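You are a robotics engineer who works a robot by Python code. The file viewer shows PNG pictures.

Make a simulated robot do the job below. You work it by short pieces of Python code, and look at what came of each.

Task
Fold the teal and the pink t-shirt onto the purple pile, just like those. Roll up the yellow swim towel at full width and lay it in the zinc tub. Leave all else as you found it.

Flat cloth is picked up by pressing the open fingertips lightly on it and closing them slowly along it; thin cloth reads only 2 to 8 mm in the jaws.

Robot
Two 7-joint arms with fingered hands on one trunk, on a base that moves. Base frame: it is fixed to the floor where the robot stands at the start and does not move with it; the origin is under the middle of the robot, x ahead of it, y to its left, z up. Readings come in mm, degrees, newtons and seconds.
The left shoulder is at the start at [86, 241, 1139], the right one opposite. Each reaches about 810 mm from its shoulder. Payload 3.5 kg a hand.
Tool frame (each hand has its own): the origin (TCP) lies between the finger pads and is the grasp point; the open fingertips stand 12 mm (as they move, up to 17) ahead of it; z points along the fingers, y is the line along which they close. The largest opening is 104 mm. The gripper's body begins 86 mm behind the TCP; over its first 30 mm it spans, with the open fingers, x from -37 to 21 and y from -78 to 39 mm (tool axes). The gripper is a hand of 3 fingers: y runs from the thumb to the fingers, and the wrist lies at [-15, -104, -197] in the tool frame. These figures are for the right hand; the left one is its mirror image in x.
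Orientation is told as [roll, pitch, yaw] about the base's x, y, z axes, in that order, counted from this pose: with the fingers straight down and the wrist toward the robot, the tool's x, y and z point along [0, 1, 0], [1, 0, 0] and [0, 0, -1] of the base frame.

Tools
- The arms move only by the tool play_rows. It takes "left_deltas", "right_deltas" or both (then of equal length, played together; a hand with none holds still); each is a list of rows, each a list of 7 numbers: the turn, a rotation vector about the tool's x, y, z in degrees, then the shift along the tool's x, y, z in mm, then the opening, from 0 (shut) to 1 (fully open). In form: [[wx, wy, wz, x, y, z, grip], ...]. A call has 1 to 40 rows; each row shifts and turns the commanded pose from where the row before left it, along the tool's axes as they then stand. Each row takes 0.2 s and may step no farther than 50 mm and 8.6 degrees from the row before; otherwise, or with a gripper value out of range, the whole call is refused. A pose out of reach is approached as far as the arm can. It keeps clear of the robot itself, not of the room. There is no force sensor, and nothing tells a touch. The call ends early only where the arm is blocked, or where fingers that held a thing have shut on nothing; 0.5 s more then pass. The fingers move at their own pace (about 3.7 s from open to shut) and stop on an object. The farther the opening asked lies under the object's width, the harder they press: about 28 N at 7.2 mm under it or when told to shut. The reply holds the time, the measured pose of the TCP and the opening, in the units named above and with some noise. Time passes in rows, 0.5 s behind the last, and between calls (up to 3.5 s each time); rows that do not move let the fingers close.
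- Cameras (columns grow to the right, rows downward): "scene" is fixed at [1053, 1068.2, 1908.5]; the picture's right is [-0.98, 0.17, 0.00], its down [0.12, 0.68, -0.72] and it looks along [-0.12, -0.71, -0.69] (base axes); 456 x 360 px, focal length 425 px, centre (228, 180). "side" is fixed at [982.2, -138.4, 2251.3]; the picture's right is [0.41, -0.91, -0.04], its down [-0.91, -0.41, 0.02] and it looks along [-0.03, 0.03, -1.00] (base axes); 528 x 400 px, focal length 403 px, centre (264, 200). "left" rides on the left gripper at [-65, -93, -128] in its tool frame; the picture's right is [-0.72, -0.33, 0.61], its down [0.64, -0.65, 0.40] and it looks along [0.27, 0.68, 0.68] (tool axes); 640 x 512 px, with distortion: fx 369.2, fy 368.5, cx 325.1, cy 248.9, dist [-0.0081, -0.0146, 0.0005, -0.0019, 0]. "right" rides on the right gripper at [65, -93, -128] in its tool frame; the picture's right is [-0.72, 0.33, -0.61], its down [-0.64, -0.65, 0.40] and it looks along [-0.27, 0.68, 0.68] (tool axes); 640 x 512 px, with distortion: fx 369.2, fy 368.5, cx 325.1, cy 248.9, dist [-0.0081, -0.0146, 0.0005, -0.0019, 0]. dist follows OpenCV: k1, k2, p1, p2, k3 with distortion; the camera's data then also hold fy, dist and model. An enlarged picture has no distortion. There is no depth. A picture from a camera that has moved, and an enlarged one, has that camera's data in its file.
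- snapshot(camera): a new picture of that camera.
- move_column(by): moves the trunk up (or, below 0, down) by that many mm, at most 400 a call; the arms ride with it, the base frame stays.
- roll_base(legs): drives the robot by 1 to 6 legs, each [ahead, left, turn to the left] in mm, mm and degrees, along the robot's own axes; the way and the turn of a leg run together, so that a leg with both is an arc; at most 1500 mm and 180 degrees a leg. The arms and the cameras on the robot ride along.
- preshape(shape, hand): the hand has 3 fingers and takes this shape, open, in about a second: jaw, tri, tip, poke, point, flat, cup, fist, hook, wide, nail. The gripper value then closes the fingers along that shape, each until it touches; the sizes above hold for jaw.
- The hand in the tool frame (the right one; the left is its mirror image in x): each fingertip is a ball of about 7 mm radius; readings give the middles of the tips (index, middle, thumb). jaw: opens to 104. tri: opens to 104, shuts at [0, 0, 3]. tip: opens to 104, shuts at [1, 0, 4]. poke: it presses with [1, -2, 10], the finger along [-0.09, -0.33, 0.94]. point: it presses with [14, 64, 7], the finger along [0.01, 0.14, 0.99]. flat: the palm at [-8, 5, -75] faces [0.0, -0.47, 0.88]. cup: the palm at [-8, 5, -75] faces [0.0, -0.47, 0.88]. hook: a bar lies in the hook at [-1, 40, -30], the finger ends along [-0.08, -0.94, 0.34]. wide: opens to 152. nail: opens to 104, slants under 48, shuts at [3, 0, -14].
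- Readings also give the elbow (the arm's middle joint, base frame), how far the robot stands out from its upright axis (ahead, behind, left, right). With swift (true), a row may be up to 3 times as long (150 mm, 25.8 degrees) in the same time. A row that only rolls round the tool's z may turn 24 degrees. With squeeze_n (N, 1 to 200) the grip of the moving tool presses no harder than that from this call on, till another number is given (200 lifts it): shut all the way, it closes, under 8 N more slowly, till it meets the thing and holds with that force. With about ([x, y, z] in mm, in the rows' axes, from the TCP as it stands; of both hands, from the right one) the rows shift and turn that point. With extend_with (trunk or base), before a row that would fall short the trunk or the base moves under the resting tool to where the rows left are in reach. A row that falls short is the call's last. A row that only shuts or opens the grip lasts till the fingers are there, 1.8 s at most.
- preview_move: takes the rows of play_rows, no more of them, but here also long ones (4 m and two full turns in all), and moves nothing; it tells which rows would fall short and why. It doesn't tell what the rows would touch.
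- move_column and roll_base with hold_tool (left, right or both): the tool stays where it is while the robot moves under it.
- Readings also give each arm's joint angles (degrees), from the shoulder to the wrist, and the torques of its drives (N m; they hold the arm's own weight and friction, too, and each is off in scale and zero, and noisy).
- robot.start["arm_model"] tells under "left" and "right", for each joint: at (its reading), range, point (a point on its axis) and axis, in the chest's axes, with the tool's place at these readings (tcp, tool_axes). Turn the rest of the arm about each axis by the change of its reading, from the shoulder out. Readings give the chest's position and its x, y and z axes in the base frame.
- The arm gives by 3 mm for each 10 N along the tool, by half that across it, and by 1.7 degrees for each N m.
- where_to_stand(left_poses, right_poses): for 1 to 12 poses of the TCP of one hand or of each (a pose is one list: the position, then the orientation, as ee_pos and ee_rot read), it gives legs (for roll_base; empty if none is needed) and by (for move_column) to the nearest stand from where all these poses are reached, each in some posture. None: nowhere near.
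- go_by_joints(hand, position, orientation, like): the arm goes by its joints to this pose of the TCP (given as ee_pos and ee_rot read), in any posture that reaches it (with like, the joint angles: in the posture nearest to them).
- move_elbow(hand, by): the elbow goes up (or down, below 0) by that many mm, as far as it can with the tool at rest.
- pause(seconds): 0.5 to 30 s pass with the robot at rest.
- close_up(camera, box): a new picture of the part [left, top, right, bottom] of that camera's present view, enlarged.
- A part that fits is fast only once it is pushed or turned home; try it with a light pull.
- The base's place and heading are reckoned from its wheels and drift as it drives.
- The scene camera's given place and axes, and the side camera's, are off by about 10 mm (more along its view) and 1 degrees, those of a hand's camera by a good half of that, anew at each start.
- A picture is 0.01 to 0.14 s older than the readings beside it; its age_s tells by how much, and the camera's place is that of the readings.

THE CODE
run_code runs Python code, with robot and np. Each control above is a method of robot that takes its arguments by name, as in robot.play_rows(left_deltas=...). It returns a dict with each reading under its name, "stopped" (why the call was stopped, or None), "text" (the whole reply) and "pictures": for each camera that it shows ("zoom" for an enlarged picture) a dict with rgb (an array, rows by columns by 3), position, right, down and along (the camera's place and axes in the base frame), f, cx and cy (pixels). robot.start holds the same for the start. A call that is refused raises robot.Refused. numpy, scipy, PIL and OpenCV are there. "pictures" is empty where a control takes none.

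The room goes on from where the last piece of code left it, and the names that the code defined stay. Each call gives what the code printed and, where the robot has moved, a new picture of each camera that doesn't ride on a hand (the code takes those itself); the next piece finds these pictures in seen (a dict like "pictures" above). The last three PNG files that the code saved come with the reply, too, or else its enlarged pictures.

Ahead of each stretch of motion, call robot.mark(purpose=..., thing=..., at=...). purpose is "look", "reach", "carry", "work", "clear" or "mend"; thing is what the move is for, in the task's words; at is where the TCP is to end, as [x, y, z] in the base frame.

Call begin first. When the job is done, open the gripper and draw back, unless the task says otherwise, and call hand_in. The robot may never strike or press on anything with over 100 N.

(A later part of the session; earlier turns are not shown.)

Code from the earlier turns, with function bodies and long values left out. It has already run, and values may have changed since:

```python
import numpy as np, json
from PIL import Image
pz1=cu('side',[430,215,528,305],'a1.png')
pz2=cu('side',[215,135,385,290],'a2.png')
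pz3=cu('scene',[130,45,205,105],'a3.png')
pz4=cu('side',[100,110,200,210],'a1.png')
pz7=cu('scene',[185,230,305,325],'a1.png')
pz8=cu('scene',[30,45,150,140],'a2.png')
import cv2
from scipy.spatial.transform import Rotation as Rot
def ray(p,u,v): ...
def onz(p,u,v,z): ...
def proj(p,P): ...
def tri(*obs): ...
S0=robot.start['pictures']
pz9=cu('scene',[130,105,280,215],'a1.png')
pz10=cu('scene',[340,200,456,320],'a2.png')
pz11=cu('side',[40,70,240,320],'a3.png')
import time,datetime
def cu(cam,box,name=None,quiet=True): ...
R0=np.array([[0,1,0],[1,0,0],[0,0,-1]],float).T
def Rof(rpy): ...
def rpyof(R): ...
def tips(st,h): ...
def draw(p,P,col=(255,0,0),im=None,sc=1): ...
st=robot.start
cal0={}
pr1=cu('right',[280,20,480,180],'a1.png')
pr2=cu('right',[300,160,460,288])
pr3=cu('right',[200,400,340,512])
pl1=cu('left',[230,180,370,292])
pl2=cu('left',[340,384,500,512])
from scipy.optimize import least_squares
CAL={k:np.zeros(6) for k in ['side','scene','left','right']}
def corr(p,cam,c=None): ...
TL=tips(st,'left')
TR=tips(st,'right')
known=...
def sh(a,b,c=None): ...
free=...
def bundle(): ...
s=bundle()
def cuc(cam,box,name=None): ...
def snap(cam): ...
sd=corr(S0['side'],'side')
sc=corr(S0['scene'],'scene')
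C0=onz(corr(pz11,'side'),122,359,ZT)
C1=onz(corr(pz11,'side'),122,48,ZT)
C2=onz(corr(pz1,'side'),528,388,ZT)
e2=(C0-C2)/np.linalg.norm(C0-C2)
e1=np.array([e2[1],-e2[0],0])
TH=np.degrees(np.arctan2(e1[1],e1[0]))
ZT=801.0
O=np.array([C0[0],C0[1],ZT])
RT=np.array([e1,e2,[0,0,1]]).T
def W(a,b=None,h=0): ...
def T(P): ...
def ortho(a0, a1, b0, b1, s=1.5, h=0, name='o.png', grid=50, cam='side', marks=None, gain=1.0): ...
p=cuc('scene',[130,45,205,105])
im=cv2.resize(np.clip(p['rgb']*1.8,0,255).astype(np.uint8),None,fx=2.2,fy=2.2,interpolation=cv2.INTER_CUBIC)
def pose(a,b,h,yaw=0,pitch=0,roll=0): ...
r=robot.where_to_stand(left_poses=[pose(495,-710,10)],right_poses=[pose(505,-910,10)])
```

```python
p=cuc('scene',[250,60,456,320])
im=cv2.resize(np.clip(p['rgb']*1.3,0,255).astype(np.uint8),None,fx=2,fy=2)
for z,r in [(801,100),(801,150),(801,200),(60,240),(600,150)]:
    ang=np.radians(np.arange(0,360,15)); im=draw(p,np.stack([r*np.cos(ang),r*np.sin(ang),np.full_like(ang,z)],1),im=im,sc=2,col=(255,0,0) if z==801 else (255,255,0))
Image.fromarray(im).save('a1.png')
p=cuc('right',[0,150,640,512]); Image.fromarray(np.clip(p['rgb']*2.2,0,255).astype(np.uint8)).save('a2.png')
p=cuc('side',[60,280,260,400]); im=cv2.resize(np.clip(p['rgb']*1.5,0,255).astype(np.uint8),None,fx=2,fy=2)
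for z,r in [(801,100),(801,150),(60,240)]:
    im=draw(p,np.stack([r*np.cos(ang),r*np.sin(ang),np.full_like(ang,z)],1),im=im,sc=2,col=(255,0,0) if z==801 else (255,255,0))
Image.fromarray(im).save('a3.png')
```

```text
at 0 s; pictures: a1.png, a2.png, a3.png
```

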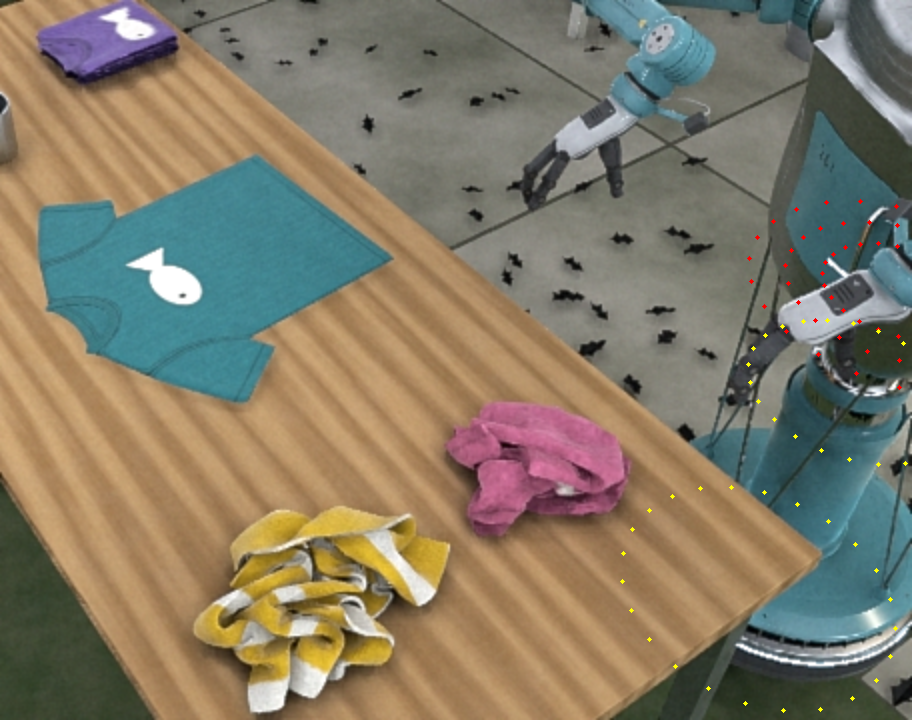

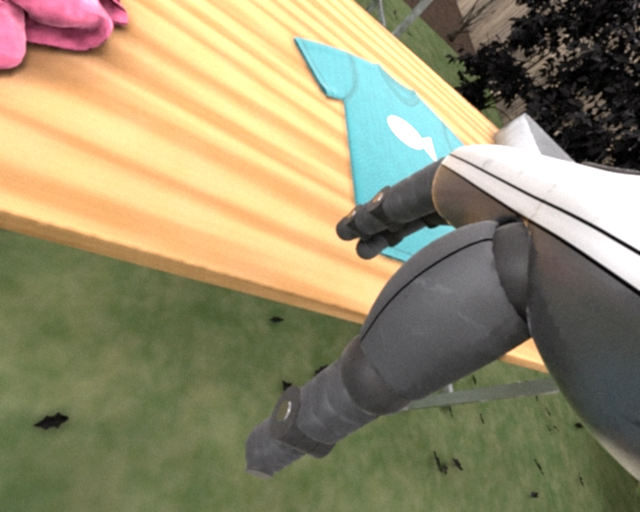

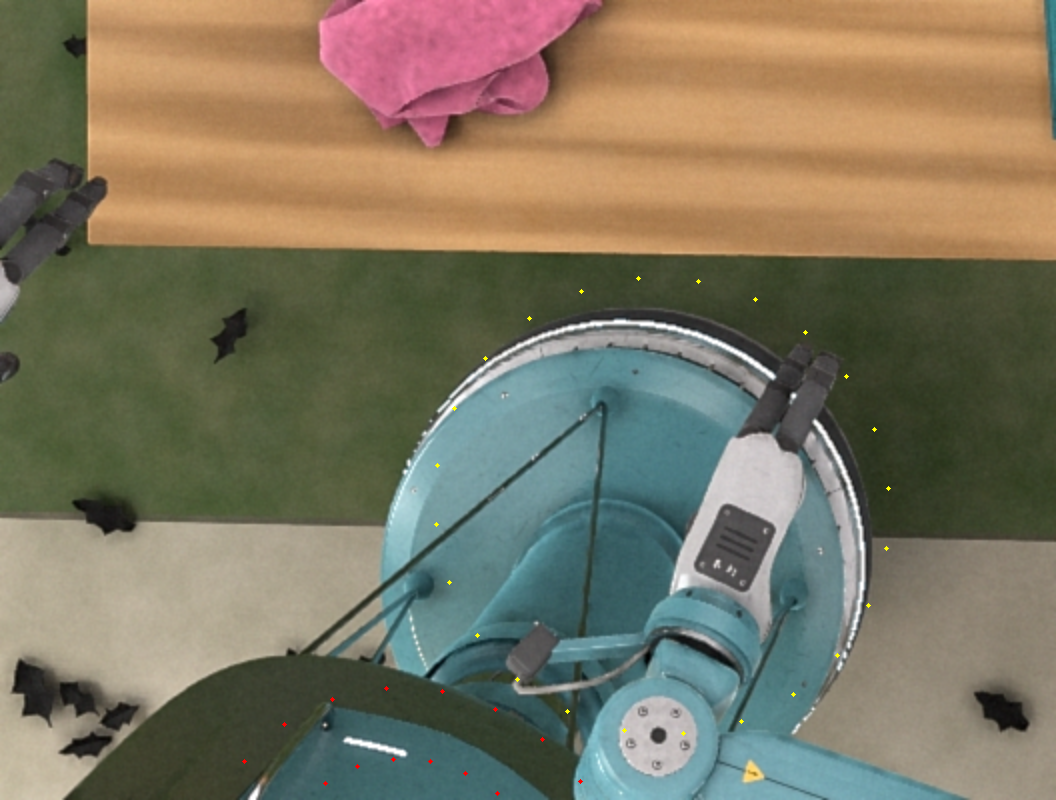

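```python
AM=robot.start['arm_model']
def rotm(ax,t):
    x,y,z=ax;c=np.cos(t);s=np.sin(t);C=1-c
    return np.array([[c+x*x*C,x*y*C-z*s,x*z*C+y*s],[y*x*C+z*s,c+y*y*C,y*z*C-x*s],[z*x*C-y*s,z*y*C+x*s,c+z*z*C]])
MOD={}
for h in AM:
    m=AM[h]; ax=np.array(m['axis']); ax/=np.linalg.norm(ax,axis=1)[:,None]
    MOD[h]=dict(at=np.array(m['at']),ax=ax,pt=np.array(m['point']),tcp=np.array(m['tcp']),R=Rot.from_matrix(np.array(m['tool_axes']).T).as_matrix(),rng=np.array(m['range']))
def fk(h,q):
    m=MOD[h];R=np.eye(3);t=np.zeros(3);A=[];P=[]
    for i in range(7):
        A.append(R@m['ax'][i]);P.append(R@m['pt'][i]+t)
        r=rotm(m['ax'][i],np.radians(q[i]-m['at'][i])); t=t+R@(m['pt'][i]-r@m['pt'][i]); R=R@r
    return R@m['tcp']+t,R@m['R'],np.array(A),np.array(P)
def ik(h,p,R,q0,n=60,marg=3):
    m=MOD[h];q=np.array(q0,float);lo=m['rng'][:,0]+marg;hi=m['rng'][:,1]-marg;mid=(lo+hi)/2
    for it in range(n):
        pp,RR,A,P=fk(h,q); e=np.r_[p-pp,200*Rot.from_matrix(R@RR.T).as_rotvec()]
        if np.linalg.norm(e)<.3: break
        J=np.vstack([np.cross(A,pp-P).T,200*A.T]); w=np.ones(7)
        for k in range(3):
            Jw=J*w; dq=np.degrees(w*(Jw.T@np.linalg.solve(Jw@Jw.T+100*np.eye(6),e)))
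            bad=((q>=hi-1e-6)&(dq>0))|((q<=lo+1e-6)&(dq<0))
            if not bad.any(): break
            w[bad]=0
        q=np.clip(q+dq*min(1,15/max(1e-9,np.abs(dq).max())),lo,hi)
    return q,np.linalg.norm(e)
def chestT(a,b,yaw=0,dz=0,cp=(66.2,0,1142.7),tilt=10.59):
    Rb=RT@Rot.from_euler('z',yaw,degrees=True).as_matrix(); o=W(a,b,0);o[2]=0
    return o+Rb@(np.array(cp)+[0,0,dz]),Rb@Rot.from_euler('y',tilt,degrees=True).as_matrix()
def RTab(yaw=0,pitch=0,roll=0): return RT@Rot.from_euler('xyz',[roll,pitch,yaw],degrees=True).as_matrix()@R0
def reach(h,ch,P,R,q0=None):
    best=None
    for q in ([q0] if q0 is not None else [])+[np.array([60,35,-30,90,30,-30,30.]),MOD[h]['at']]:
        q,e=ik(h,ch[1].T@(W(P)-ch[0]),ch[1].T@R,q)
        if best is None or e<best[1]: best=(q,e)
        if e<1: break
    return best
ch=chestT(-260,0)
for hh in [10,250,480]:
  for pit in [0,-25]:
    print('h',hh,'pitch',pit)
    for b in [-300,-100,100]:
        print(b,' '.join('%d:%s'%(a,'ok' if reach('right',ch,[a,b,hh],RTab(0,pit))[1]<1 else '--') for a in range(0,700,50)))
```

```text
h 10 pitch 0
-300 0:-- 50:-- 100:-- 150:ok 200:ok 250:ok 300:ok 350:ok 400:ok 450:ok 500:-- 550:-- 600:-- 650:--
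-100 0:-- 50:-- 100:ok 150:ok 200:ok 250:ok 300:ok 350:ok 400:ok 450:ok 500:-- 550:-- 600:-- 650:--
100 0:ok 50:ok 100:ok 150:ok 200:ok 250:ok 300:ok 350:ok 400:-- 450:-- 500:-- 550:-- 600:-- 650:--
h 10 pitch -25
-300 0:-- 50:-- 100:-- 150:ok 200:ok 250:ok 300:ok 350:ok 400:ok 450:ok 500:ok 550:-- 600:-- 650:--
-100 0:-- 50:-- 100:ok 150:ok 200:ok 250:ok 300:ok 350:ok 400:ok 450:ok 500:ok 550:-- 600:-- 650:--
100 0:ok 50:ok 100:ok 150:ok 200:ok 250:ok 300:ok 350:ok 400:ok 450:-- 500:-- 550:-- 600:-- 650:--
h 250 pitch 0
-300 0:-- 50:-- 100:-- 150:ok 200:ok 250:ok 300:ok 350:ok 400:ok 450:ok 500:-- 550:-- 600:-- 650:--
-100 0:-- 50:-- 100:-- 150:ok 200:ok 250:ok 300:ok 350:ok 400:ok 450:ok 500:-- 550:-- 600:-- 650:--
100 0:ok 50:ok 100:ok 150:ok 200:ok 250:ok 300:ok 350:ok 400:-- 450:-- 500:-- 550:-- 600:-- 650:--
h 250 pitch -25
-300 0:-- 50:-- 100:-- 150:-- 200:-- 250:ok 300:ok 350:ok 400:ok 450:ok 500:ok 550:ok 600:-- 650:--
-100 0:-- 50:-- 100:-- 150:-- 200:-- 250:ok 300:ok 350:ok 400:ok 450:ok 500:ok 550:ok 600:-- 650:--
100 0:-- 50:-- 100:ok 150:ok 200:ok 250:ok 300:ok 350:ok 400:ok 450:ok 500:-- 550:-- 600:-- 650:--
h 480 pitch 0
-300 0:-- 50:-- 100:ok 150:ok 200:ok 250:ok 300:ok 350:ok 400:ok 450:-- 500:-- 550:-- 600:-- 650:--
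-100 0:ok 50:ok 100:ok 150:ok 200:ok 250:ok 300:ok 350:ok 400:-- 450:-- 500:-- 550:-- 600:-- 650:--
100 0:ok 50:ok 100:ok 150:ok 200:ok 250:ok 300:-- 350:-- 400:-- 450:-- 500:-- 550:-- 600:-- 650:--
h 480 pitch -25
-300 0:ok 50:ok 100:ok 150:ok 200:ok 250:ok 300:ok 350:ok 400:ok 450:ok 500:ok 550:-- 600:-- 650:--
-100 0:ok 50:ok 100:ok 150:ok 200:ok 250:ok 300:ok 350:ok 400:ok 450:ok 500:ok 550:-- 600:-- 650:--
100 0:ok 50:ok 100:ok 150:ok 200:ok 250:ok 300:ok 350:ok 400:-- 450:-- 500:-- 550:-- 600:-- 650:--
at 0 s; pictures: none, as the robot has not moved
```

```python
def segd(p1,q1,p2,q2):
    t=np.linspace(0,1,12)[:,None]; A=p1+(q1-p1)*t; d=q2-p2; L=max(d@d,1e-9)
    s_=np.clip((A-p2)@d/L,0,1)[:,None]; return np.linalg.norm(A-(p2+s_*d),axis=1).min()
def caps(h,q):
    p,R,A,P=fk(h,q); sx=1 if h=='right' else -1
    palm=p+R@[0,-20,-86]; cam=p+R@[65*sx,-93,-128]
    return [(P[1],P[3],55),(P[3],P[5],48),(P[5],palm,45),(palm,p+R@[0,0,-15],30),(cam,cam,25)]
def clear(ql,qr): return min(segd(a,b,c,d)-r1-r2 for a,b,r1 in caps('left',ql) for c,d,r2 in caps('right',qr))
def check(ch,Lp,Rp,verb=False):
    ql=qr=None;worst=0;cl=1e9;ext=0;fl=0
    for l,r in zip(Lp,Rp):
        ql,el=reach('left',ch,l[:3],RTab(*l[3:]),ql); qr,er=reach('right',ch,r[:3],RTab(*r[3:]),qr)
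        c=clear(ql,qr); worst=max(worst,el,er); cl=min(cl,c)
        if verb: print(np.round(ql),round(el),np.round(qr),round(er),round(c))
        ext=max(ext,180-ql[3],180-qr[3]); fl=max(fl,ql[3],qr[3])
    return round(worst),round(cl),round(180-ext),round(fl)
def arc(p0,p1,H,n=5):
    p0=np.array(p0,float);p1=np.array(p1,float);out=[]
    for t in np.linspace(0,np.pi,n):
        p=p0+(p1-p0)*(1-np.cos(t))/2; p[2]+=H*np.sin(t); out.append(p)
    return out
t0=time.time()
for side,sg in [('right side',-1),('left side',1)]:
  print(side)
  for th in [-45,-30,-15]:
    for b0 in [-150,-50,50,150,250]:
        yf=-60 if sg<0 else -50; yn=(-50,-30) if sg<0 else (45,45)
        Lp=arc([470,sg*150,10,yf],[470,sg*25,15,yf],60); Rp=arc([185,sg*220,10,yn[0]],[185,-sg*45,15,yn[1]],120)
        print(th,b0,check(chestT(-255,b0,th),Lp,Rp),end=' | ')
    print()
print(time.time()-t0)
```

```text
right side
-45 -150 (274, 81, 79, 109) | -45 -50 (213, 106, 74, 94) | -45 50 (140, 108, 66, 91) | -45 150 (40, 93, 38, 86) | -45 250 (46, 103, 5, 88) | 
-30 -150 (248, 115, 68, 92) | -30 -50 (107, 90, 58, 91) | -30 50 (45, 61, 31, 101) | -30 150 (43, 60, 5, 104) | -30 250 (116, 57, 5, 106) | 
-15 -150 (110, 48, 38, 92) | -15 -50 (44, 16, 5, 108) | -15 50 (53, 4, 5, 117) | -15 150 (117, 28, 9, 121) | -15 250 (153, 41, 9, 122) | 
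left side
-45 -150 (414, 102, 57, 88) | -45 -50 (329, 109, 70, 90) | -45 50 (246, 132, 71, 92) | -45 150 (145, 125, 72, 91) | -45 250 (31, 120, 63, 85) | 
-30 -150 (213, 126, 55, 87) | -30 -50 (166, 109, 70, 84) | -30 50 (133, 118, 73, 94) | -30 150 (5, 120, 60, 98) | -30 250 (0, 120, 29, 99) | 
-15 -150 (273, 103, 36, 85) | -15 -50 (138, 87, 52, 100) | -15 50 (21, 83, 45, 111) | -15 150 (11, 101, 6, 115) | -15 250 (52, 86, 10, 116) | 
3.41623854637146
at 0 s; pictures: none, as the robot has not moved
```

```python
for h in MOD:
    p,R,A,P=fk(h,np.zeros(7)); print(h,np.round(A,2).tolist(),P.round(0).tolist(),p)
import scipy; print(scipy.__version__)
def mk(h):
    p,R,A,P=fk(h,np.zeros(7)); Sh=P[1];Wr=P[5]
    q4=np.linspace(0,150,301); w=np.array([rotm(A[3],np.radians(t))@(Wr-P[3])+P[3]-Sh for t in q4])
    return dict(A=A,P=P,Sh=Sh,R=R,wt=R.T@(Wr-p),q4=q4,d=np.linalg.norm(w,axis=1),Wr=Wr)
AN={h:mk(h) for h in MOD}
print(AN['right']['d'][::20],AN['right']['wt'])
```

```text
left [[0.0, -1.0, 0.0], [1.0, 0.0, 0.0], [0.0, 0.0, 1.0], [-0.0, -1.0, 0.0], [-0.0, 0.0, 1.0], [-0.0, -1.0, 0.0], [-0.0, 0.0, 1.0]] [[20.0, 174.0, 0.0], [20.0, 240.0, 0.0], [20.0, 241.0, -90.0], [49.0, 240.0, -302.0], [20.0, 240.0, -391.0], [20.0, 241.0, -580.0], [20.0, 240.0, -635.0]] [ -15.2  225.4 -800.4]
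right [[0.0, -1.0, 0.0], [-1.0, 0.0, 0.0], [-0.0, 0.0, -1.0], [0.0, -1.0, -0.0], [-0.0, 0.0, -1.0], [-0.0, -1.0, -0.0], [-0.0, -0.0, -1.0]] [[20.0, -174.0, 0.0], [20.0, -240.0, 0.0], [20.0, -241.0, -91.0], [49.0, -240.0, -302.0], [20.0, -240.0, -391.0], [20.0, -241.0, -580.0], [20.0, -241.0, -635.0]] [ -15.4 -225.5 -800.6]
1.16.1
[580.1 582.9 581.3 575.2 564.8 550.1 531.2 508.3 481.5 451.1 417.3 380.2 340.4 297.9 253.3 206.8] [ -15.1 -104.4 -197.4]
at 0 s; pictures: none, as the robot has not moved
```

```python
PS=np.radians(np.arange(-180,180,6.))
def allik(h,p,R):
    # all elbow places, chest frame; returns q (n,7), margin(n) in deg, elbow (n,3), shortfall mm
    m=AN[h]; sg=1 if h=='left' else -1; w=p+R@m['wt']-m['Sh']; d=np.linalg.norm(w)
    dd=m['d'][24:];q4=np.interp(-d,-dd,m['q4'][24:]); short=max(0,d-dd[0],dd[-13]-d)
    R4=rotm(np.array([0,-1.,0]),np.radians(q4)); w0=R4@(m['Wr']-m['P'][3])+m['P'][3]-m['Sh']
    u=w/d;u0=w0/np.linalg.norm(w0); c=np.cross(u0,u); Ra=rotm(c/np.linalg.norm(c),np.arccos(np.clip(u0@u,-1,1)))
    Rs=Rot.from_rotvec(PS[:,None]*u).as_matrix()@Ra
    Rw=np.transpose(Rs@R4,(0,2,1))@(R@m['R'].T)
    e=Rot.from_matrix(Rs).as_euler('YXZ',degrees=True); f=Rot.from_matrix(Rw).as_euler('ZYZ',degrees=True)
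    wrap=lambda x:(x+180)%360-180
    e2=wrap(np.stack([e[:,0]+180,180-e[:,1],e[:,2]+180],1)); f2=wrap(np.stack([f[:,0]+180,-f[:,1],f[:,2]+180],1))
    Q=[]
    for E in (e,e2):
        for F in (f,f2):
            Q.append(np.stack([-E[:,0],sg*E[:,1],sg*E[:,2],np.full(len(E),q4),sg*F[:,0],-F[:,1],sg*F[:,2]],1))
    Q=np.vstack(Q); rg=MOD[h]['rng']; mg=np.minimum(Q-rg[:,0],rg[:,1]-Q)[:,[0,1,2,4,5,6]].min(1)
    el=np.tile(Rs@(m['P'][3]-m['Sh'])+m['Sh'],(4,1))
    return Q,mg,el,short
def best(h,ch,P,R,q0=None):
    Q,mg,el,short=allik(h,ch[1].T@(W(P)-ch[0]),ch[1].T@R)
    sg=1 if h=='left' else -1
    elz=(el@ch[1].T+ch[0])[:,2]-ZT
    ok=(Q[:,5]<10)&(np.abs(Q[:,1])<110)
    sc_=np.minimum(mg,15)-1000*(~ok)-np.maximum(0,100-elz)*.3-np.maximum(0,200-sg*el[:,1])*.05-.01*np.maximum(0,el[:,2]+100)
    if q0 is not None: sc_=sc_-.03*np.abs(Q-q0).max(1)
    i=np.argmax(sc_); return Q[i],mg[i],short
for h in MOD:
    Q,mg,el,sh_=allik(h,MOD[h]['tcp'],MOD[h]['R']); i=np.abs(Q-MOD[h]['at']).max(1).argmin(); print(Q[i],MOD[h]['at'])
def check(ch,Lp,Rp,verb=False):
    ql=qr=None;rows=[]
    for l,r in zip(Lp,Rp):
        ql,ml,sl=best('left',ch,l[:3],RTab(*l[3:]),ql); qr,mr,sr=best('right',ch,r[:3],RTab(*r[3:]),qr)
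        c=clear(ql,qr); rows.append([max(sl,sr),min(ml,mr),c,min(ql[3],qr[3]),max(ql[3],qr[3])])
        if verb: print(np.round(ql),round(ml),round(sl),np.round(qr),round(mr),round(sr),'clr',round(c))
    r=np.array(rows); return tuple(int(x) for x in (r[:,0].max(),r[:,1].min(),r[:,2].min(),r[:,3].min(),r[:,4].max()))
for side,sg in [('right side',-1),('left side',1)]:
  print(side,'(short, margin, clearance, min/max elbow)')
  for th in [-45,-30,-15]:
    for b0 in [-50,50,150,250,350]:
        yf=-50 if sg<0 else -40; yn=(-40,-20) if sg<0 else (45,30)
        Lp=arc([440,sg*150,10,yf],[440,sg*25,15,yf],60); Rp=arc([160,sg*220,10,yn[0]],[160,-sg*45,15,yn[1]],120)
        print(th,b0,check(chestT(-250,b0,th),Lp,Rp),end=' | ')
    print()
```

```text
[  40.5   58.7    7.3  141.4   69.  -113.2   43.1] [  40.6   58.4    7.4  141.4   68.8 -113.5   43. ]
[ 98.6  36.9 -86.5 130.3  53.2 -94.2  91. ] [ 95.4  36.7 -83.1 130.3  52.  -96.4  89.3]
right side (short, margin, clearance, min/max elbow)
-45 -50 (0, -30, -60, 46, 101) | -45 50 (0, -11, -95, 73, 97) | -45 150 (0, 4, -65, 59, 98) | -45 250 (13, 14, 19, 12, 99) | -45 350 (88, 15, 98, 12, 96) | 
-30 -50 (0, -17, -81, 63, 103) | -30 50 (0, 2, -61, 57, 111) | -30 150 (10, 15, 75, 12, 114) | -30 250 (78, 11, 98, 12, 115) | -30 350 (153, 6, 75, 12, 114) | 
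-15 -50 (0, -2, -61, 48, 118) | -15 50 (16, 10, 53, 12, 127) | -15 150 (75, 3, 48, 12, 130) | -15 250 (143, -2, 71, 12, 131) | -15 350 (218, -7, 50, 12, 130) | 
left side (short, margin, clearance, min/max elbow)
-45 -50 (48, -54, -80, 12, 103) | -45 50 (0, -33, -18, 35, 106) | -45 150 (0, -11, -96, 64, 104) | -45 250 (0, 4, -75, 77, 97) | -45 350 (0, 15, -6, 54, 88) | 
-30 -50 (18, -43, -92, 12, 95) | -30 50 (0, -14, -90, 58, 105) | -30 150 (0, 4, -78, 76, 110) | -30 250 (0, 15, -3, 54, 109) | -30 350 (22, 14, 57, 12, 106) | 
-15 -50 (0, -21, -90, 41, 109) | -15 50 (0, 2, -82, 67, 120) | -15 150 (0, 15, -15, 47, 126) | -15 250 (23, 7, 62, 12, 125) | -15 350 (87, 0, 91, 12, 123) |
at 0 s; pictures: none, as the robot has not moved
```

```python
def toolpt(st,h,X): return np.array(st[h+'_ee_pos'])+np.array(X,float)@Rof(st[h+'_ee_rot']).T
PLz={}
rows=[]
for cam,full in [('side',sd),('scene',sc)]:
    row=[]
    for h in ['left','right']:
        c=proj(full,toolpt(st,h,[0,-20,-120]))[0]
        p=cuc(cam,[c[0]-38,c[1]-30,c[0]+38,c[1]+30]); PLz[cam,h]=p
        cc=proj(p,toolpt(st,h,[0,-20,-120]))[0].astype(int); x0=int(np.clip(cc[0]-110,0,p['rgb'].shape[1]-220));y0=int(np.clip(cc[1]-110,0,p['rgb'].shape[0]-220))
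        q=dict(p); q['rgb']=cv2.resize(p['rgb'][y0:y0+220,x0:x0+220].astype(np.uint8),None,fx=2,fy=2,interpolation=cv2.INTER_CUBIC); q['f']=p['f']*2;q['cx']=(p['cx']-x0)*2;q['cy']=(p['cy']-y0)*2
        PLz[cam,h]=q; row.append(np.clip(q['rgb']*1.4,0,255).astype(np.uint8))
    rows.append(np.hstack(row))
Image.fromarray(np.vstack(rows)).save('a1.png')
```

```text
Traceback (most recent call last):
  File "code16", line 9, in <module>
    p=cuc(cam,[c[0]-38,c[1]-30,c[0]+38,c[1]+30]); PLz[cam,h]=p
  File "code9", line 2, in cuc
    def cuc(cam,box,name=None): return corr(cu(cam,box,name),cam)
                                            ~~^^^^^^^^^^^^^^
  File "code6", line 5, in cu
    r=robot.close_up(camera=cam,box=[int(round(b)) for b in box])
Refused: 471 is not a number from 0 to 456
at 0 s; pictures: 046_zoom.png, 047_zoom.png
```

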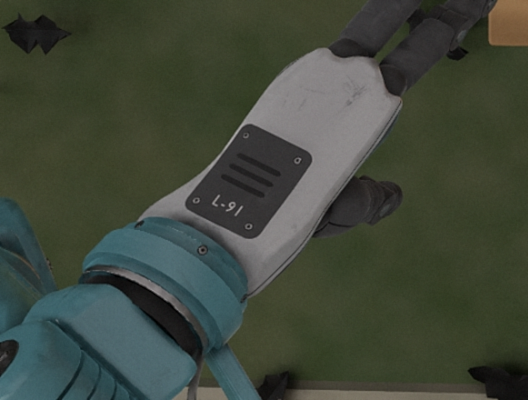

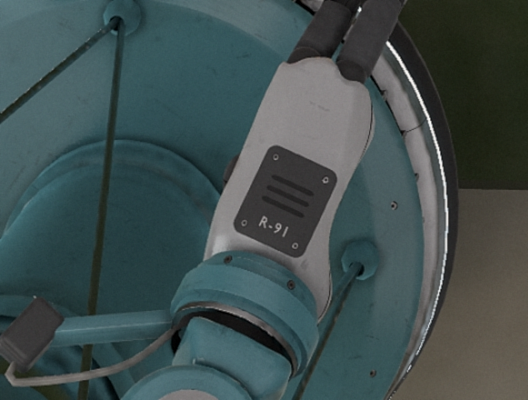

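```python
SZ={'side':(528,400),'scene':(456,360),'left':(640,512),'right':(640,512)}
def cuc(cam,box,name=None):
    Wd,Hd=SZ[cam]; l,t,r,b=box; w=min(r-l,Wd);h=min(b-t,Hd); l=min(max(l,0),Wd-w);t=min(max(t,0),Hd-h)
    return corr(cu(cam,[l,t,l+w,t+h],name),cam)
def crop(p,c,half=110,k=2):
    x0=int(np.clip(c[0]-half,0,p['rgb'].shape[1]-2*half));y0=int(np.clip(c[1]-half,0,p['rgb'].shape[0]-2*half))
    q=dict(p); q['rgb']=cv2.resize(p['rgb'][y0:y0+2*half,x0:x0+2*half].astype(np.uint8),None,fx=k,fy=k,interpolation=cv2.INTER_CUBIC); q['f']=p['f']*k;q['cx']=(p['cx']-x0)*k;q['cy']=(p['cy']-y0)*k
    return q
rows=[]
for cam,full in [('side',sd),('scene',sc)]:
    row=[]
    for h in ['left','right']:
        X=toolpt(st,h,[0,-20,-120]); c=proj(full,X)[0]
        p=cuc(cam,[c[0]-38,c[1]-30,c[0]+38,c[1]+30]); q=crop(p,proj(p,X)[0])
        PLz[cam,h]=q; row.append(np.clip(q['rgb']*1.4,0,255).astype(np.uint8))
    rows.append(np.hstack(row))
Image.fromarray(np.vstack(rows)).save('a1.png')
```

```text
at 0 s; pictures: a1.png
```

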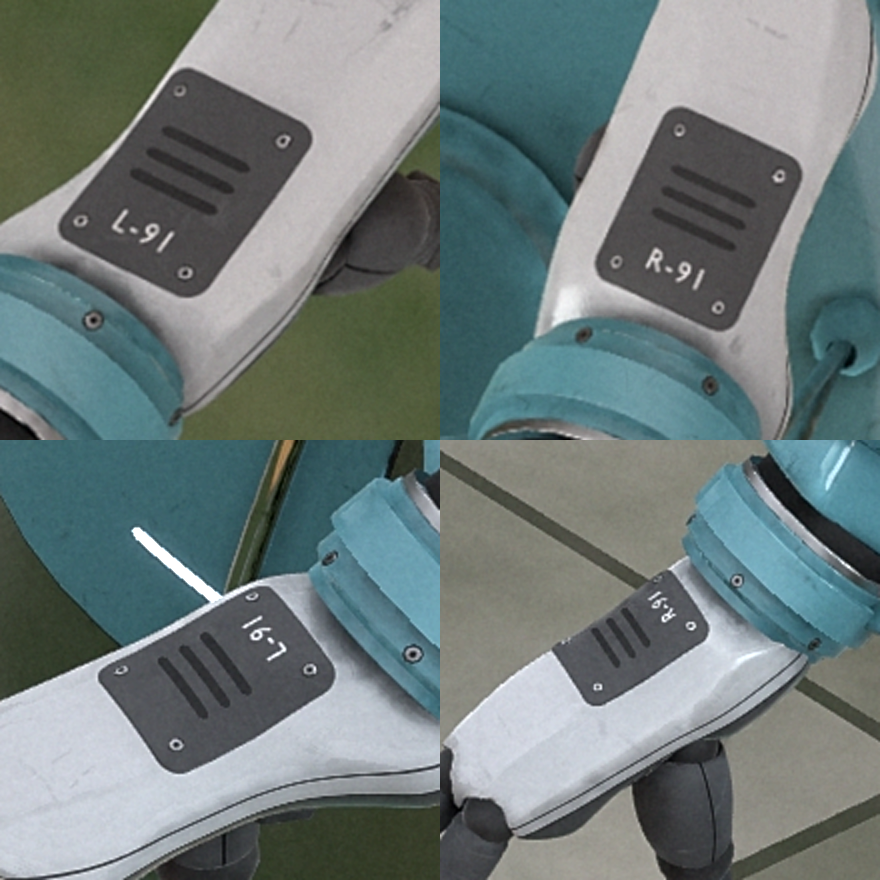

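```python
obsL=[((181,91),(176,305)),((283,141),(121,229)),((185,273),(252,156)),((81,221),(310,229))]
obsR=[((240,131),(158,247)),((278,307),(218,138)),((176,261),(251,185))]
for h,ob in [('left',obsL),('right',obsR)]:
    for a,b in ob:
        X,r=tri((PLz['side',h],*a),(PLz['scene',h],*b)); print(h,(X-st[h+'_ee_pos'])@Rof(st[h+'_ee_rot']),r)
# flip check
for a0 in [-245,-300]:
    ch=chestT(a0,0,0)
    print('base',a0)
    for a,hh,yw,pit in [(470,10,0,0),(485,10,0,0),(485,10,-15,0),(480,200,0,-15),(480,430,0,-35),(400,330,0,-25),(250,200,0,-10),(150,100,0,0),(100,40,10,0),(60,12,0,0),(60,12,20,0),(60,12,35,0),(60,12,20,10)]:
        q,mg,sh_=best('right',ch,[a,-135,hh],RTab(yw,pit)); print((a,hh,yw,pit),q.round(),round(mg),round(sh_))
```

```text
left [  20.5    0.6 -117. ] [0.4, 0.4]
left [  -4.2    0.6 -117.5] [0.3, 0.3]
left [  -3.9  -24.4 -135.2] [0.4, 0.4]
left [  20.7  -24.  -135.4] [0.3, 0.3]
right [   4.4   -0.2 -117. ] [0.6, 0.6]
right [ -20.   -24.3 -135.6] [0.4, 0.4]
right [   4.7  -24.8 -135.3] [0.5, 0.5]
base -245
(470, 10, 0, 0) [ 66.   3. -31.  51.  13. -66.  24.] 26 0
(485, 10, 0, 0) [ 67.  -7.  -9.  42.  -4. -62.  12.] 16 0
(485, 10, -15, 0) [ 70.  -5. -24.  38.  -3. -65.  38.] 18 0
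(480, 200, 0, -15) [ 68.  -6. -10.  75.  -5. -81.  11.] 17 0
(480, 430, 0, -35) [ 88.  -4. -13.  77.  -3. -83.  13.] 19 0
(400, 330, 0, -25) [  76.   11.  -28.  102.   11. -100.   30.] 15 0
(250, 200, 0, -10) [ 92.  42. -72. 132.  46. -99.  80.] 16 0
(150, 100, 0, 0) [ 91.  44. -92. 146.  43. -98.  99.] 17 7
(100, 40, 10, 0) [ 60.  47. -82. 150.  20. -97.  81.] 18 33
(60, 12, 0, 0) [  95.   28. -130.  150.   21.  -99.  131.] 16 40
(60, 12, 20, 0) [ 58.  52. -93. 150.   9. -86.  77.] 29 46
(60, 12, 35, 0) [ 49.  59. -80. 150.  17. -72.  56.] 43 40
(60, 12, 20, 10) [ 57.  49. -82. 150.  28. -93.  72.] 22 27
base -300
(470, 10, 0, 0) [ 87.  -3. -77.  12.  60. -44.  22.] 20 18
(485, 10, 0, 0) [ 87.  -3. -77.  12.  61. -44.  21.] 20 33
(485, 10, -15, 0) [ 87.  -5. -81.  12.  52. -50.  44.] 18 37
(480, 200, 0, -15) [ 79.  -7.  -8.  50.  -5. -67.  11.] 16 0
(480, 430, 0, -35) [ 95.  -5. -11.  56.  -3. -69.  13.] 18 0
(400, 330, 0, -25) [ 75.  -6. -10.  86.  -6. -90.  10.] 17 0
(250, 200, 0, -10) [ 81.  36. -60. 120.  38. -99.  65.] 16 0
(150, 100, 0, 0) [ 78.  43. -76. 135.  40. -97.  83.] 18 0
(100, 40, 10, 0) [ 57.  47. -71. 141.  25. -92.  72.] 23 0
(60, 12, 0, 0) [ 72.  43. -99. 145.  19. -98.  99.] 17 4
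(60, 12, 20, 0) [ 56.  53. -81. 145.  19. -82.  69.] 33 6
(60, 12, 35, 0) [ 47.  56. -68. 143.  28. -71.  47.] 44 0
(60, 12, 20, 10) [ 55.  48. -71. 140.  34. -89.  62.] 26 0
at 0 s; pictures: none, as the robot has not moved
```

```python
p=cuc('scene',[250,60,456,320])
for u,v in [(815,45),(803,100),(785,160),(770,215),(778,260),(800,300),(750,310),(725,400)]:
    o,d=ray(p,u/2,v/2); print((u,v),[ (o+d*(y-o[1])/d[1]).round() for y in (-60,0,60)])
p=cuc('side',[60,280,260,400])
for u,v in [(300,655),(400,670),(500,705),(602,405),(580,640),(420,585)]:
    print((u,v),[onz(p,u/2,v/2,z).round() for z in (150,801,900,1000)])
p=cuc('scene',[370,0,456,110]); Image.fromarray(np.clip(p['rgb']*1.4,0,255).astype(np.uint8)).resize((912,720)).save('a1.png')
p=cuc('scene',[370,110,456,240]); Image.fromarray(np.clip(p['rgb']*1.4,0,255).astype(np.uint8)).resize((912,720)).save('a2.png')
```

```text
(815, 45) [array([ 214.,  -60., 1174.]), array([ 259.,    0., 1213.]), array([ 304.,   60., 1252.])]
(803, 100) [array([ 205.,  -60., 1096.]), array([ 250.,    0., 1139.]), array([ 295.,   60., 1183.])]
(785, 160) [array([ 201.,  -60., 1005.]), array([ 246.,    0., 1053.]), array([ 292.,   60., 1101.])]
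(770, 215) [array([195., -60., 914.]), array([240.,   0., 967.]), array([ 286.,   60., 1020.])]
(778, 260) [array([157., -60., 828.]), array([205.,   0., 886.]), array([253.,  60., 943.])]
(800, 300) [array([ 97., -60., 742.]), array([148.,   0., 804.]), array([199.,  60., 867.])]
(750, 310) [array([173., -60., 735.]), array([219.,   0., 798.]), array([266.,  60., 860.])]
(725, 400) [array([159., -60., 540.]), array([207.,   0., 613.]), array([254.,  60., 686.])]
(300, 655) [array([-256.,  264.,  150.]), array([125., 140., 801.]), array([183., 121., 900.]), array([ 241.,  102., 1000.])]
(400, 670) [array([-226.,  165.,  150.]), array([146.,  71., 801.]), array([202.,  57., 900.]), array([ 259.,   43., 1000.])]
(500, 705) [array([-214.,   59.,  150.]), array([154.,  -2., 801.]), array([210., -12., 900.]), array([ 267.,  -21., 1000.])]
(602, 405) [array([107.,  90., 150.]), array([376.,  19., 801.]), array([417.,   9., 900.]), array([ 458.,   -2., 1000.])]
(580, 640) [array([-118.,   12.,  150.]), array([220., -34., 801.]), array([271., -42., 900.]), array([ 323.,  -49., 1000.])]
(420, 585) [array([-138.,  182.,  150.]), array([206.,  83., 801.]), array([259.,  68., 900.]), array([ 312.,   53., 1000.])]
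at 0 s; pictures: a1.png, a2.png
```

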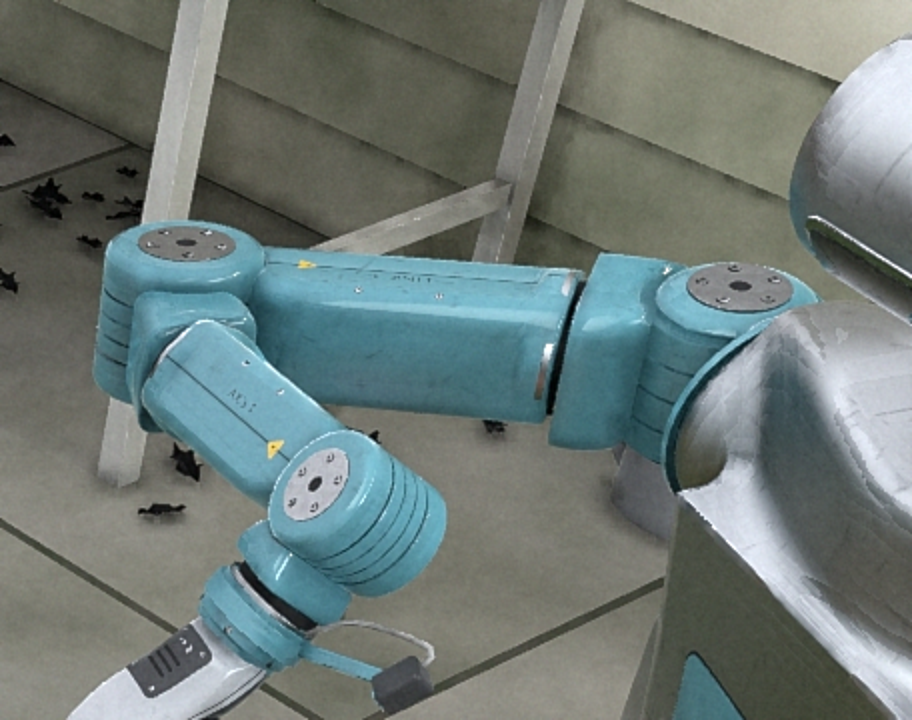

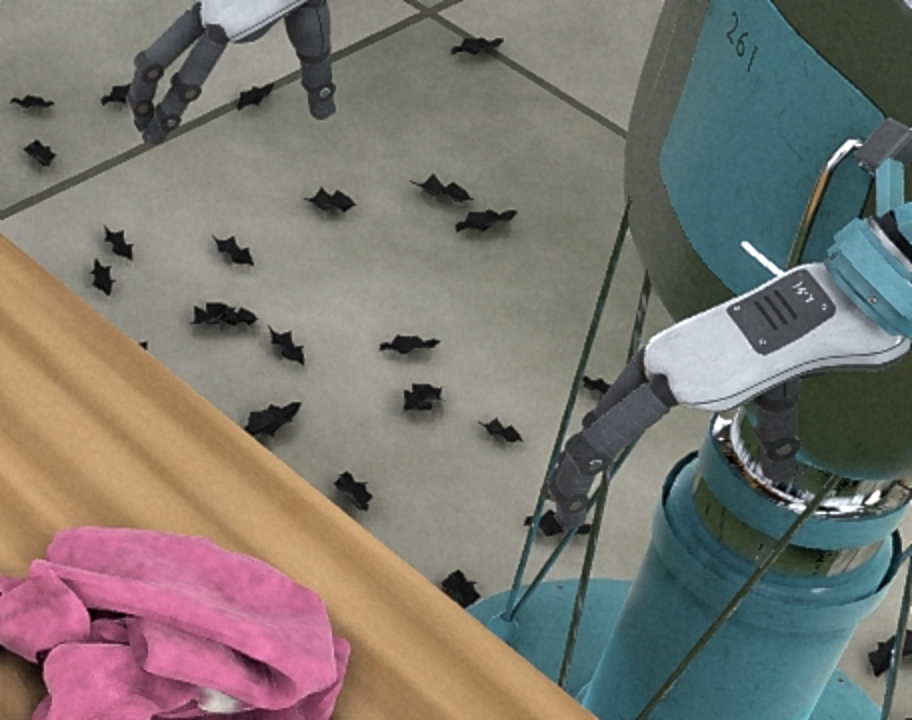

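```python
from scipy.interpolate import PchipInterpolator
PLATE={'left':np.array([[20.3,.2,-117.1],[-4.4,.2,-117.1],[-4.3,-24.4,-135.3],[20.4,-24.4,-135.3]])}
PLATE['right']=PLATE['left'][[1,0,3,2]]*[-1,1,1]
DR={'R':np.eye(3),'t':np.zeros(3)}   # true = R told + t
def true(P): return np.array(P,float)@DR['R'].T+DR['t']
def told(P): return (np.array(P,float)-DR['t'])@DR['R']
ST=dict(robot.start); CMD={}; GR={'left':1.,'right':1.}; TIPLOG=[]
def sync(hs=('left','right')):
    for h in hs: CMD[h]=(np.array(ST[h+'_ee_pos'],float),Rof(ST[h+'_ee_rot']))
sync()
def tabpose(P,R):
    e=Rot.from_matrix(RT.T@DR['R']@R@R0.T).as_euler('xyz',degrees=True); return np.r_[T(true(P)),e[2],e[1],e[0]]
def meas(h): return tabpose(ST[h+'_ee_pos'],Rof(ST[h+'_ee_rot']))
def cur(h): return tabpose(*CMD[h])
def basepose():
    x,y,t=ST['robot x, y, heading']; p=T(true([x,y,ZT])); return np.array([p[0],p[1],t+np.degrees(np.arctan2(DR['R'][1,0],DR['R'][0,0]))-TH])
def chest(): return true(ST['chest position']),DR['R']@np.array(ST['chest axes']).T
def upd(r,show=True):
    ST.update({k:v for k,v in r.items() if k not in('pictures',)})
    for h in ('left','right'): TIPLOG.append((h,ST[h+'_shape'],ST[h+'_grip_width'],ST[h+'_fingertips']))
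    if r.get('stopped'): print('STOPPED:',r['stopped'],'\n',r['text'][:600])
    if show: status()
def status():
    for h in ('left','right'):
        print(h,meas(h),'dev',meas(h)[:3]-cur(h)[:3],'w',ST[h+'_grip_width'],'tipz',[t[2] for t in ST[h+'_fingertips']],'q',np.round(ST[h+'_joint angles']).astype(int).tolist())
    print('t',ST['time'],'base',basepose(),'chest z',ST['chest position'][2])
def leg_to(a,b,yaw):
    a0,b0,y0=basepose(); d=Rot.from_euler('z',-y0,degrees=True).apply([a-a0,b-b0,0])[:2]; t=np.radians(yaw-y0)
    if abs(t)>1e-3: d=np.linalg.solve(np.array([[np.sin(t),np.cos(t)-1],[1-np.cos(t),np.sin(t)]])/t,d)
    return [float(d[0]),float(d[1]),float(yaw-y0)]
def drive(a,b,yaw,hold=None):
    kw={'hold_tool':hold} if hold else {}
    r=robot.roll_base(legs=[leg_to(a,b,yaw)],**kw); upd(r,False); sync(); status(); return r
def mark(purpose,thing,P): robot.mark(purpose=purpose,thing=thing,at=[float(x) for x in told(W(np.array(P[:3],float)))])
print(basepose(),leg_to(-240,-865,4))
mark('reach','teal t-shirt',[470,-690,14])
r=drive(-240,-865,4)
```

```text
[-457.1 -228.9  -23.8] [326.4194829631721, -595.1334802772772, 27.795295166939486]
left [ 131.2 -506.7  227.2    4.4    0.1   -0.1] dev [0. 0. 0.] w 103.7 tipz [2.3, 4.5, 2.0] q [41, 58, 7, 141, 69, -114, 43]
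right [ 228.  -931.6  147.4    4.5    0.     0. ] dev [0. 0. 0.] w 103.6 tipz [3.3, 3.7, 1.8] q [95, 37, -83, 130, 52, -96, 89]
t 3.8 base [-237.2 -862.9    4.2] chest z 1142.7
at 4 s; pictures: scene, side
```

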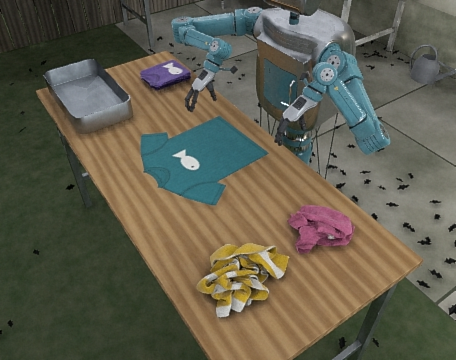

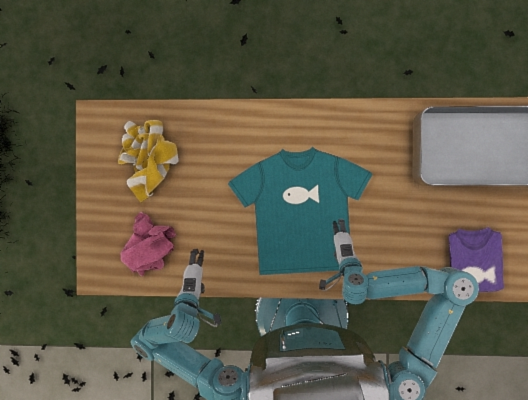

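```python
def plategrid(h):
    P=PLATE[h]; c=P.mean(0); ex=np.array([1,0,0.]); ey=(P[0]-P[3])/np.linalg.norm(P[0]-P[3])
    gx,gy=np.meshgrid(np.arange(-20,20.1,.6),np.arange(-24,24.1,.6)); return c+gx[...,None]*ex+gy[...,None]*ey
def samp(p,X):
    uv=proj(p,X.reshape(-1,3)).reshape(*X.shape[:2],2).astype(np.float32); g=cv2.cvtColor(np.ascontiguousarray(p['rgb']).astype(np.uint8),cv2.COLOR_RGB2GRAY).astype(np.float32)
    return cv2.remap(g,uv[...,0],uv[...,1],cv2.INTER_LINEAR)
TEMPL={h:samp(PLz['side',h],toolpt(robot.start,h,plategrid(h))) for h in PLATE}
def ncc(a,b): a=a-a.mean();b=b-b.mean(); return (a*b).sum()/np.sqrt((a*a).sum()*(b*b).sum()+1e-9)
def plateoff(h,cam='side',rng=36):
    X=true(toolpt(ST,h,plategrid(h))); c=proj(sd if cam=='side' else sc,X.reshape(-1,3).mean(0))[0]
    p=cuc(cam,[c[0]-42,c[1]-32,c[0]+42,c[1]+32]); d=np.zeros(3)
    for step,R_ in [(2,rng),(.4,2)]:
        g=np.arange(-R_,R_+.01,step); S_=np.array([[ncc(samp(p,X+d+[x,y,0]),TEMPL[h]) for y in g] for x in g]); i,j=np.unravel_index(S_.argmax(),S_.shape); d=d+[g[i],g[j],0]
    return X.reshape(-1,3).mean(0),d,S_.max()
def drift(apply=True,rng=30):
    A=[];B=[]
    for h in PLATE:
        c,d,q=plateoff(h,rng=rng); print(h,'offset (a,b)',(d@RT)[:2],'ncc %.2f'%q)
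        if q>.7: A.append(c);B.append(c+d)
    if not A or not apply: return
    A=np.array(A);B=np.array(B); t=0
    if len(A)==2:
        u=A[1]-A[0];v=B[1]-B[0]; L=np.linalg.norm(u[:2]); t=np.arctan2(u[0]*v[1]-u[1]*v[0],u[:2]@v[:2])*L*L/(L*L+150**2)
    R=rotm(np.array([0,0,1.]),t); tt=B.mean(0)-R@A.mean(0); tt[2]=0
    DR['t']=R@DR['t']+tt; DR['R']=R@DR['R']; print('turn %.2f'%np.degrees(t),'base',basepose())
drift()
_=ortho(400,580,-1000,-620,s=3,h=4,name='a1.png',grid=20,gain=1.3)
```

```text
left offset (a,b) [ 5.1 -3.2] ncc 0.88
right offset (a,b) [-2.3 -5.1] ncc 0.94
turn -0.88 base [-237.9 -860.9    3.3]
at 4 s; pictures: a1.png
```

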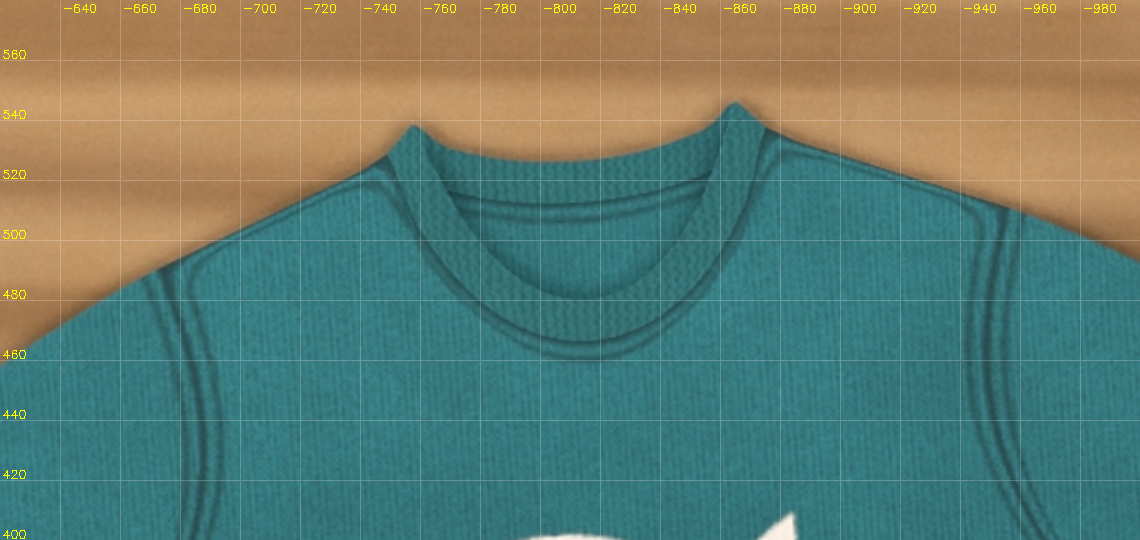

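```python
def plan(L=None,R=None,v=200,w=35,n=None,ease=(1,1),start=None):
    # waypoints [a,b,h,yaw,pitch,roll,grip]; None keeps the last value
    WP={}
    for h,wp in (('left',L),('right',R)):
        if wp is None: continue
        pts=[np.r_[cur(h),GR[h]]]
        for p in wp:
            p=list(p)+[None]*(7-len(p)); pts.append(np.array([l if x is None else x for x,l in zip(p,pts[-1])],float))
        pts=np.array(pts); pts[0,3]+=360*np.round((pts[1,3]-pts[0,3])/360); WP[h]=pts
    K=len(next(iter(WP.values()))); dt=np.zeros(K-1)
    for h,p in WP.items():
        assert len(p)==K
        for i in range(K-1):
            an=np.degrees(Rot.from_matrix(RTab(*p[i,3:6]).T@RTab(*p[i+1,3:6])).magnitude())
            dt[i]=max(dt[i],np.linalg.norm(p[i+1,:3]-p[i,:3])/v,an/w,abs(p[i+1,6]-p[i,6])*3.7,.02)
    tt=np.r_[0,np.cumsum(dt)]; N=n or max(2,int(np.ceil(tt[-1]/.2))+(1 if ease[0] else 0)+(1 if ease[1] else 0))
    while True:
        k=np.arange(N)+.5; sp=np.ones(N)
        if ease[0]: sp=np.minimum(sp,(k+.3)/2.2)
        if ease[1]: sp=np.minimum(sp,(N-k+.3)/2.5)
        s_=np.cumsum(sp)/sp.sum()*tt[-1]; out={h:PchipInterpolator(tt,p)(s_) for h,p in WP.items()}
        if all(max(np.linalg.norm(r[3:6]) for r in torows(h,o))<49 and max(np.linalg.norm(r[:3]) for r in torows(h,o))<8.5 for h,o in out.items()): return out
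        N+=1
def toldpose(p): return told(W(p[:3])),DR['R'].T@RTab(*p[3:6])
def torows(h,path):
    P,R=CMD[h]; rows=[]
    for p in path:
        P2,R2=toldpose(p); rows.append([float(x) for x in np.r_[Rot.from_matrix(R.T@R2).as_rotvec(degrees=True),R.T@(P2-P),np.clip(p[6],0,1)]]); P,R=P2,R2
    return rows
def prev(pl):
    r=robot.preview_move(**{h+'_deltas':torows(h,p)[:40] for h,p in pl.items()}); print('rows',len(next(iter(pl.values()))),r['text'][:900]); return r
def play(pl,show=True,**kw):
    N=len(next(iter(pl.values())))
    for i in range(0,N,40):
        r=robot.play_rows(**{h+'_deltas':torows(h,p[i:i+40]) for h,p in pl.items()},**kw)
        for h,p in pl.items(): CMD[h]=toldpose(p[i:i+40][-1]); GR[h]=float(np.clip(p[i:i+40][-1][6],0,1))
        upd(r,False)
        if r.get('stopped'):
            status(); sync(list(pl)); raise RuntimeError('stopped')
    if show: status()
    return r
def go(L=None,R=None,show=True,kw={},**k):
    pl=plan(L,R,**k); return play(pl,show,**kw)
pl=plan([[330,-640,130,8,0,0,.6],[455,-688,50,10,0,0,.44],[455,-688,27]],[[380,-942,110,0,0,0,.6],[476,-946,50,-2,0,0,.44],[476,-946,27]])
r=prev(pl); print(r.keys())
```

```text
rows 14 every row is in reach
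left fingertips at the last pose, as now bent (base frame): [[1067.0, -9.0, 825.0], [1058.0, 5.0, 824.0], [967.0, -72.0, 826.0]]
right fingertips at the last pose, as now bent (base frame): [[1195.0, -234.0, 825.0], [1203.0, -250.0, 824.0], [1090.0, -286.0, 826.0]]
dict_keys(['stopped', 'text', 'every row is in reach', 'left fingertips at the last pose, as now bent (base frame)', 'right fingertips at the last pose, as now bent (base frame)', 'pictures'])
at 4 s; pictures: scene, side
```

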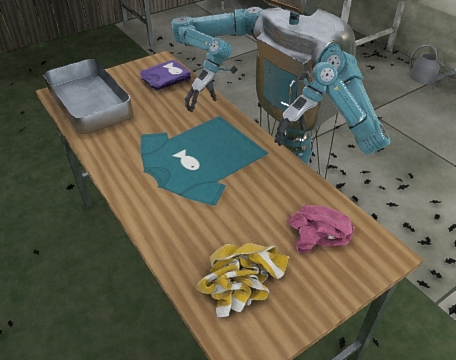

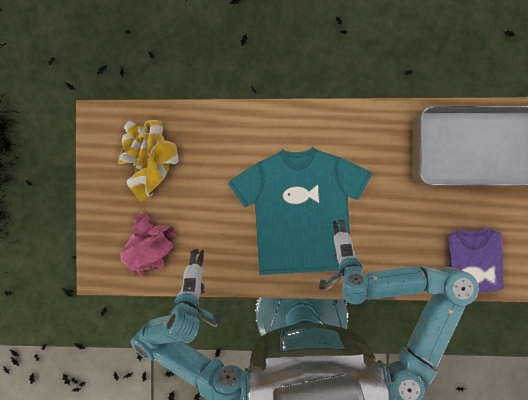

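```python
def hsnap(h,box=None):
    p=snap(h) if box is None else cuc(h,box)
    p['position']=true(p['position'])
    for k in('right','down','along'): p[k]=DR['R']@p[k]
    return p
def g8(im,gain=1.0): return np.clip(np.array(im,float)*gain,0,255).astype(np.uint8)
def hands(name='h.png',zoom=True,gain=1.3):
    ims=[];ps={}
    for h in('left','right'):
        box=None if not zoom else ([180,190,480,430] if h=='left' else [170,190,470,430])
        ps[h]=hsnap(h,box); ims.append(g8(ps[h]['rgb'],gain))
    Image.fromarray(np.hstack(ims)).save(name); return ps
mark('reach','teal t-shirt',[455,-688,15])
r=play(pl)
print(ST['left_fingertips'],ST['right_fingertips'],ST['left_joint torques'],ST['right_joint torques'])
hp=hands(zoom=False)
drift(apply=False,rng=10)
```

```text
left [ 455.5 -688.7   27.3    9.7   -0.2    0.2] dev [ 0.5 -0.7  0.3] w 45.5 tipz [4.2, 4.1, 2.7] q [72, 11, -55, 58, 26, -69, 45]
right [ 476.4 -946.3   26.4   -1.9    0.2    0.2] dev [ 0.4 -0.3 -0.6] w 45.6 tipz [3.9, 3.7, 2.9] q [86, 15, -85, 55, 48, -59, 56]
t 7.1 base [-237.7 -861.2    3.3] chest z 1142.6
[[-6.7, 29.9, 4.2], [11.0, 30.0, 4.1], [-0.7, -31.3, 2.7]] [[6.4, 29.5, 3.9], [-11.0, 29.6, 3.7], [0.9, -31.2, 2.9]] [14.75, 0.29, 3.55, 3.51, -0.35, 0.46, 0.12] [16.21, -0.06, 5.31, 2.01, -0.55, 0.08, -0.01]
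left offset (a,b) [-0.9  0.9] ncc 0.77
right offset (a,b) [-1.4 -1.1] ncc 0.88
at 7 s; pictures: scene, side, h.png
```

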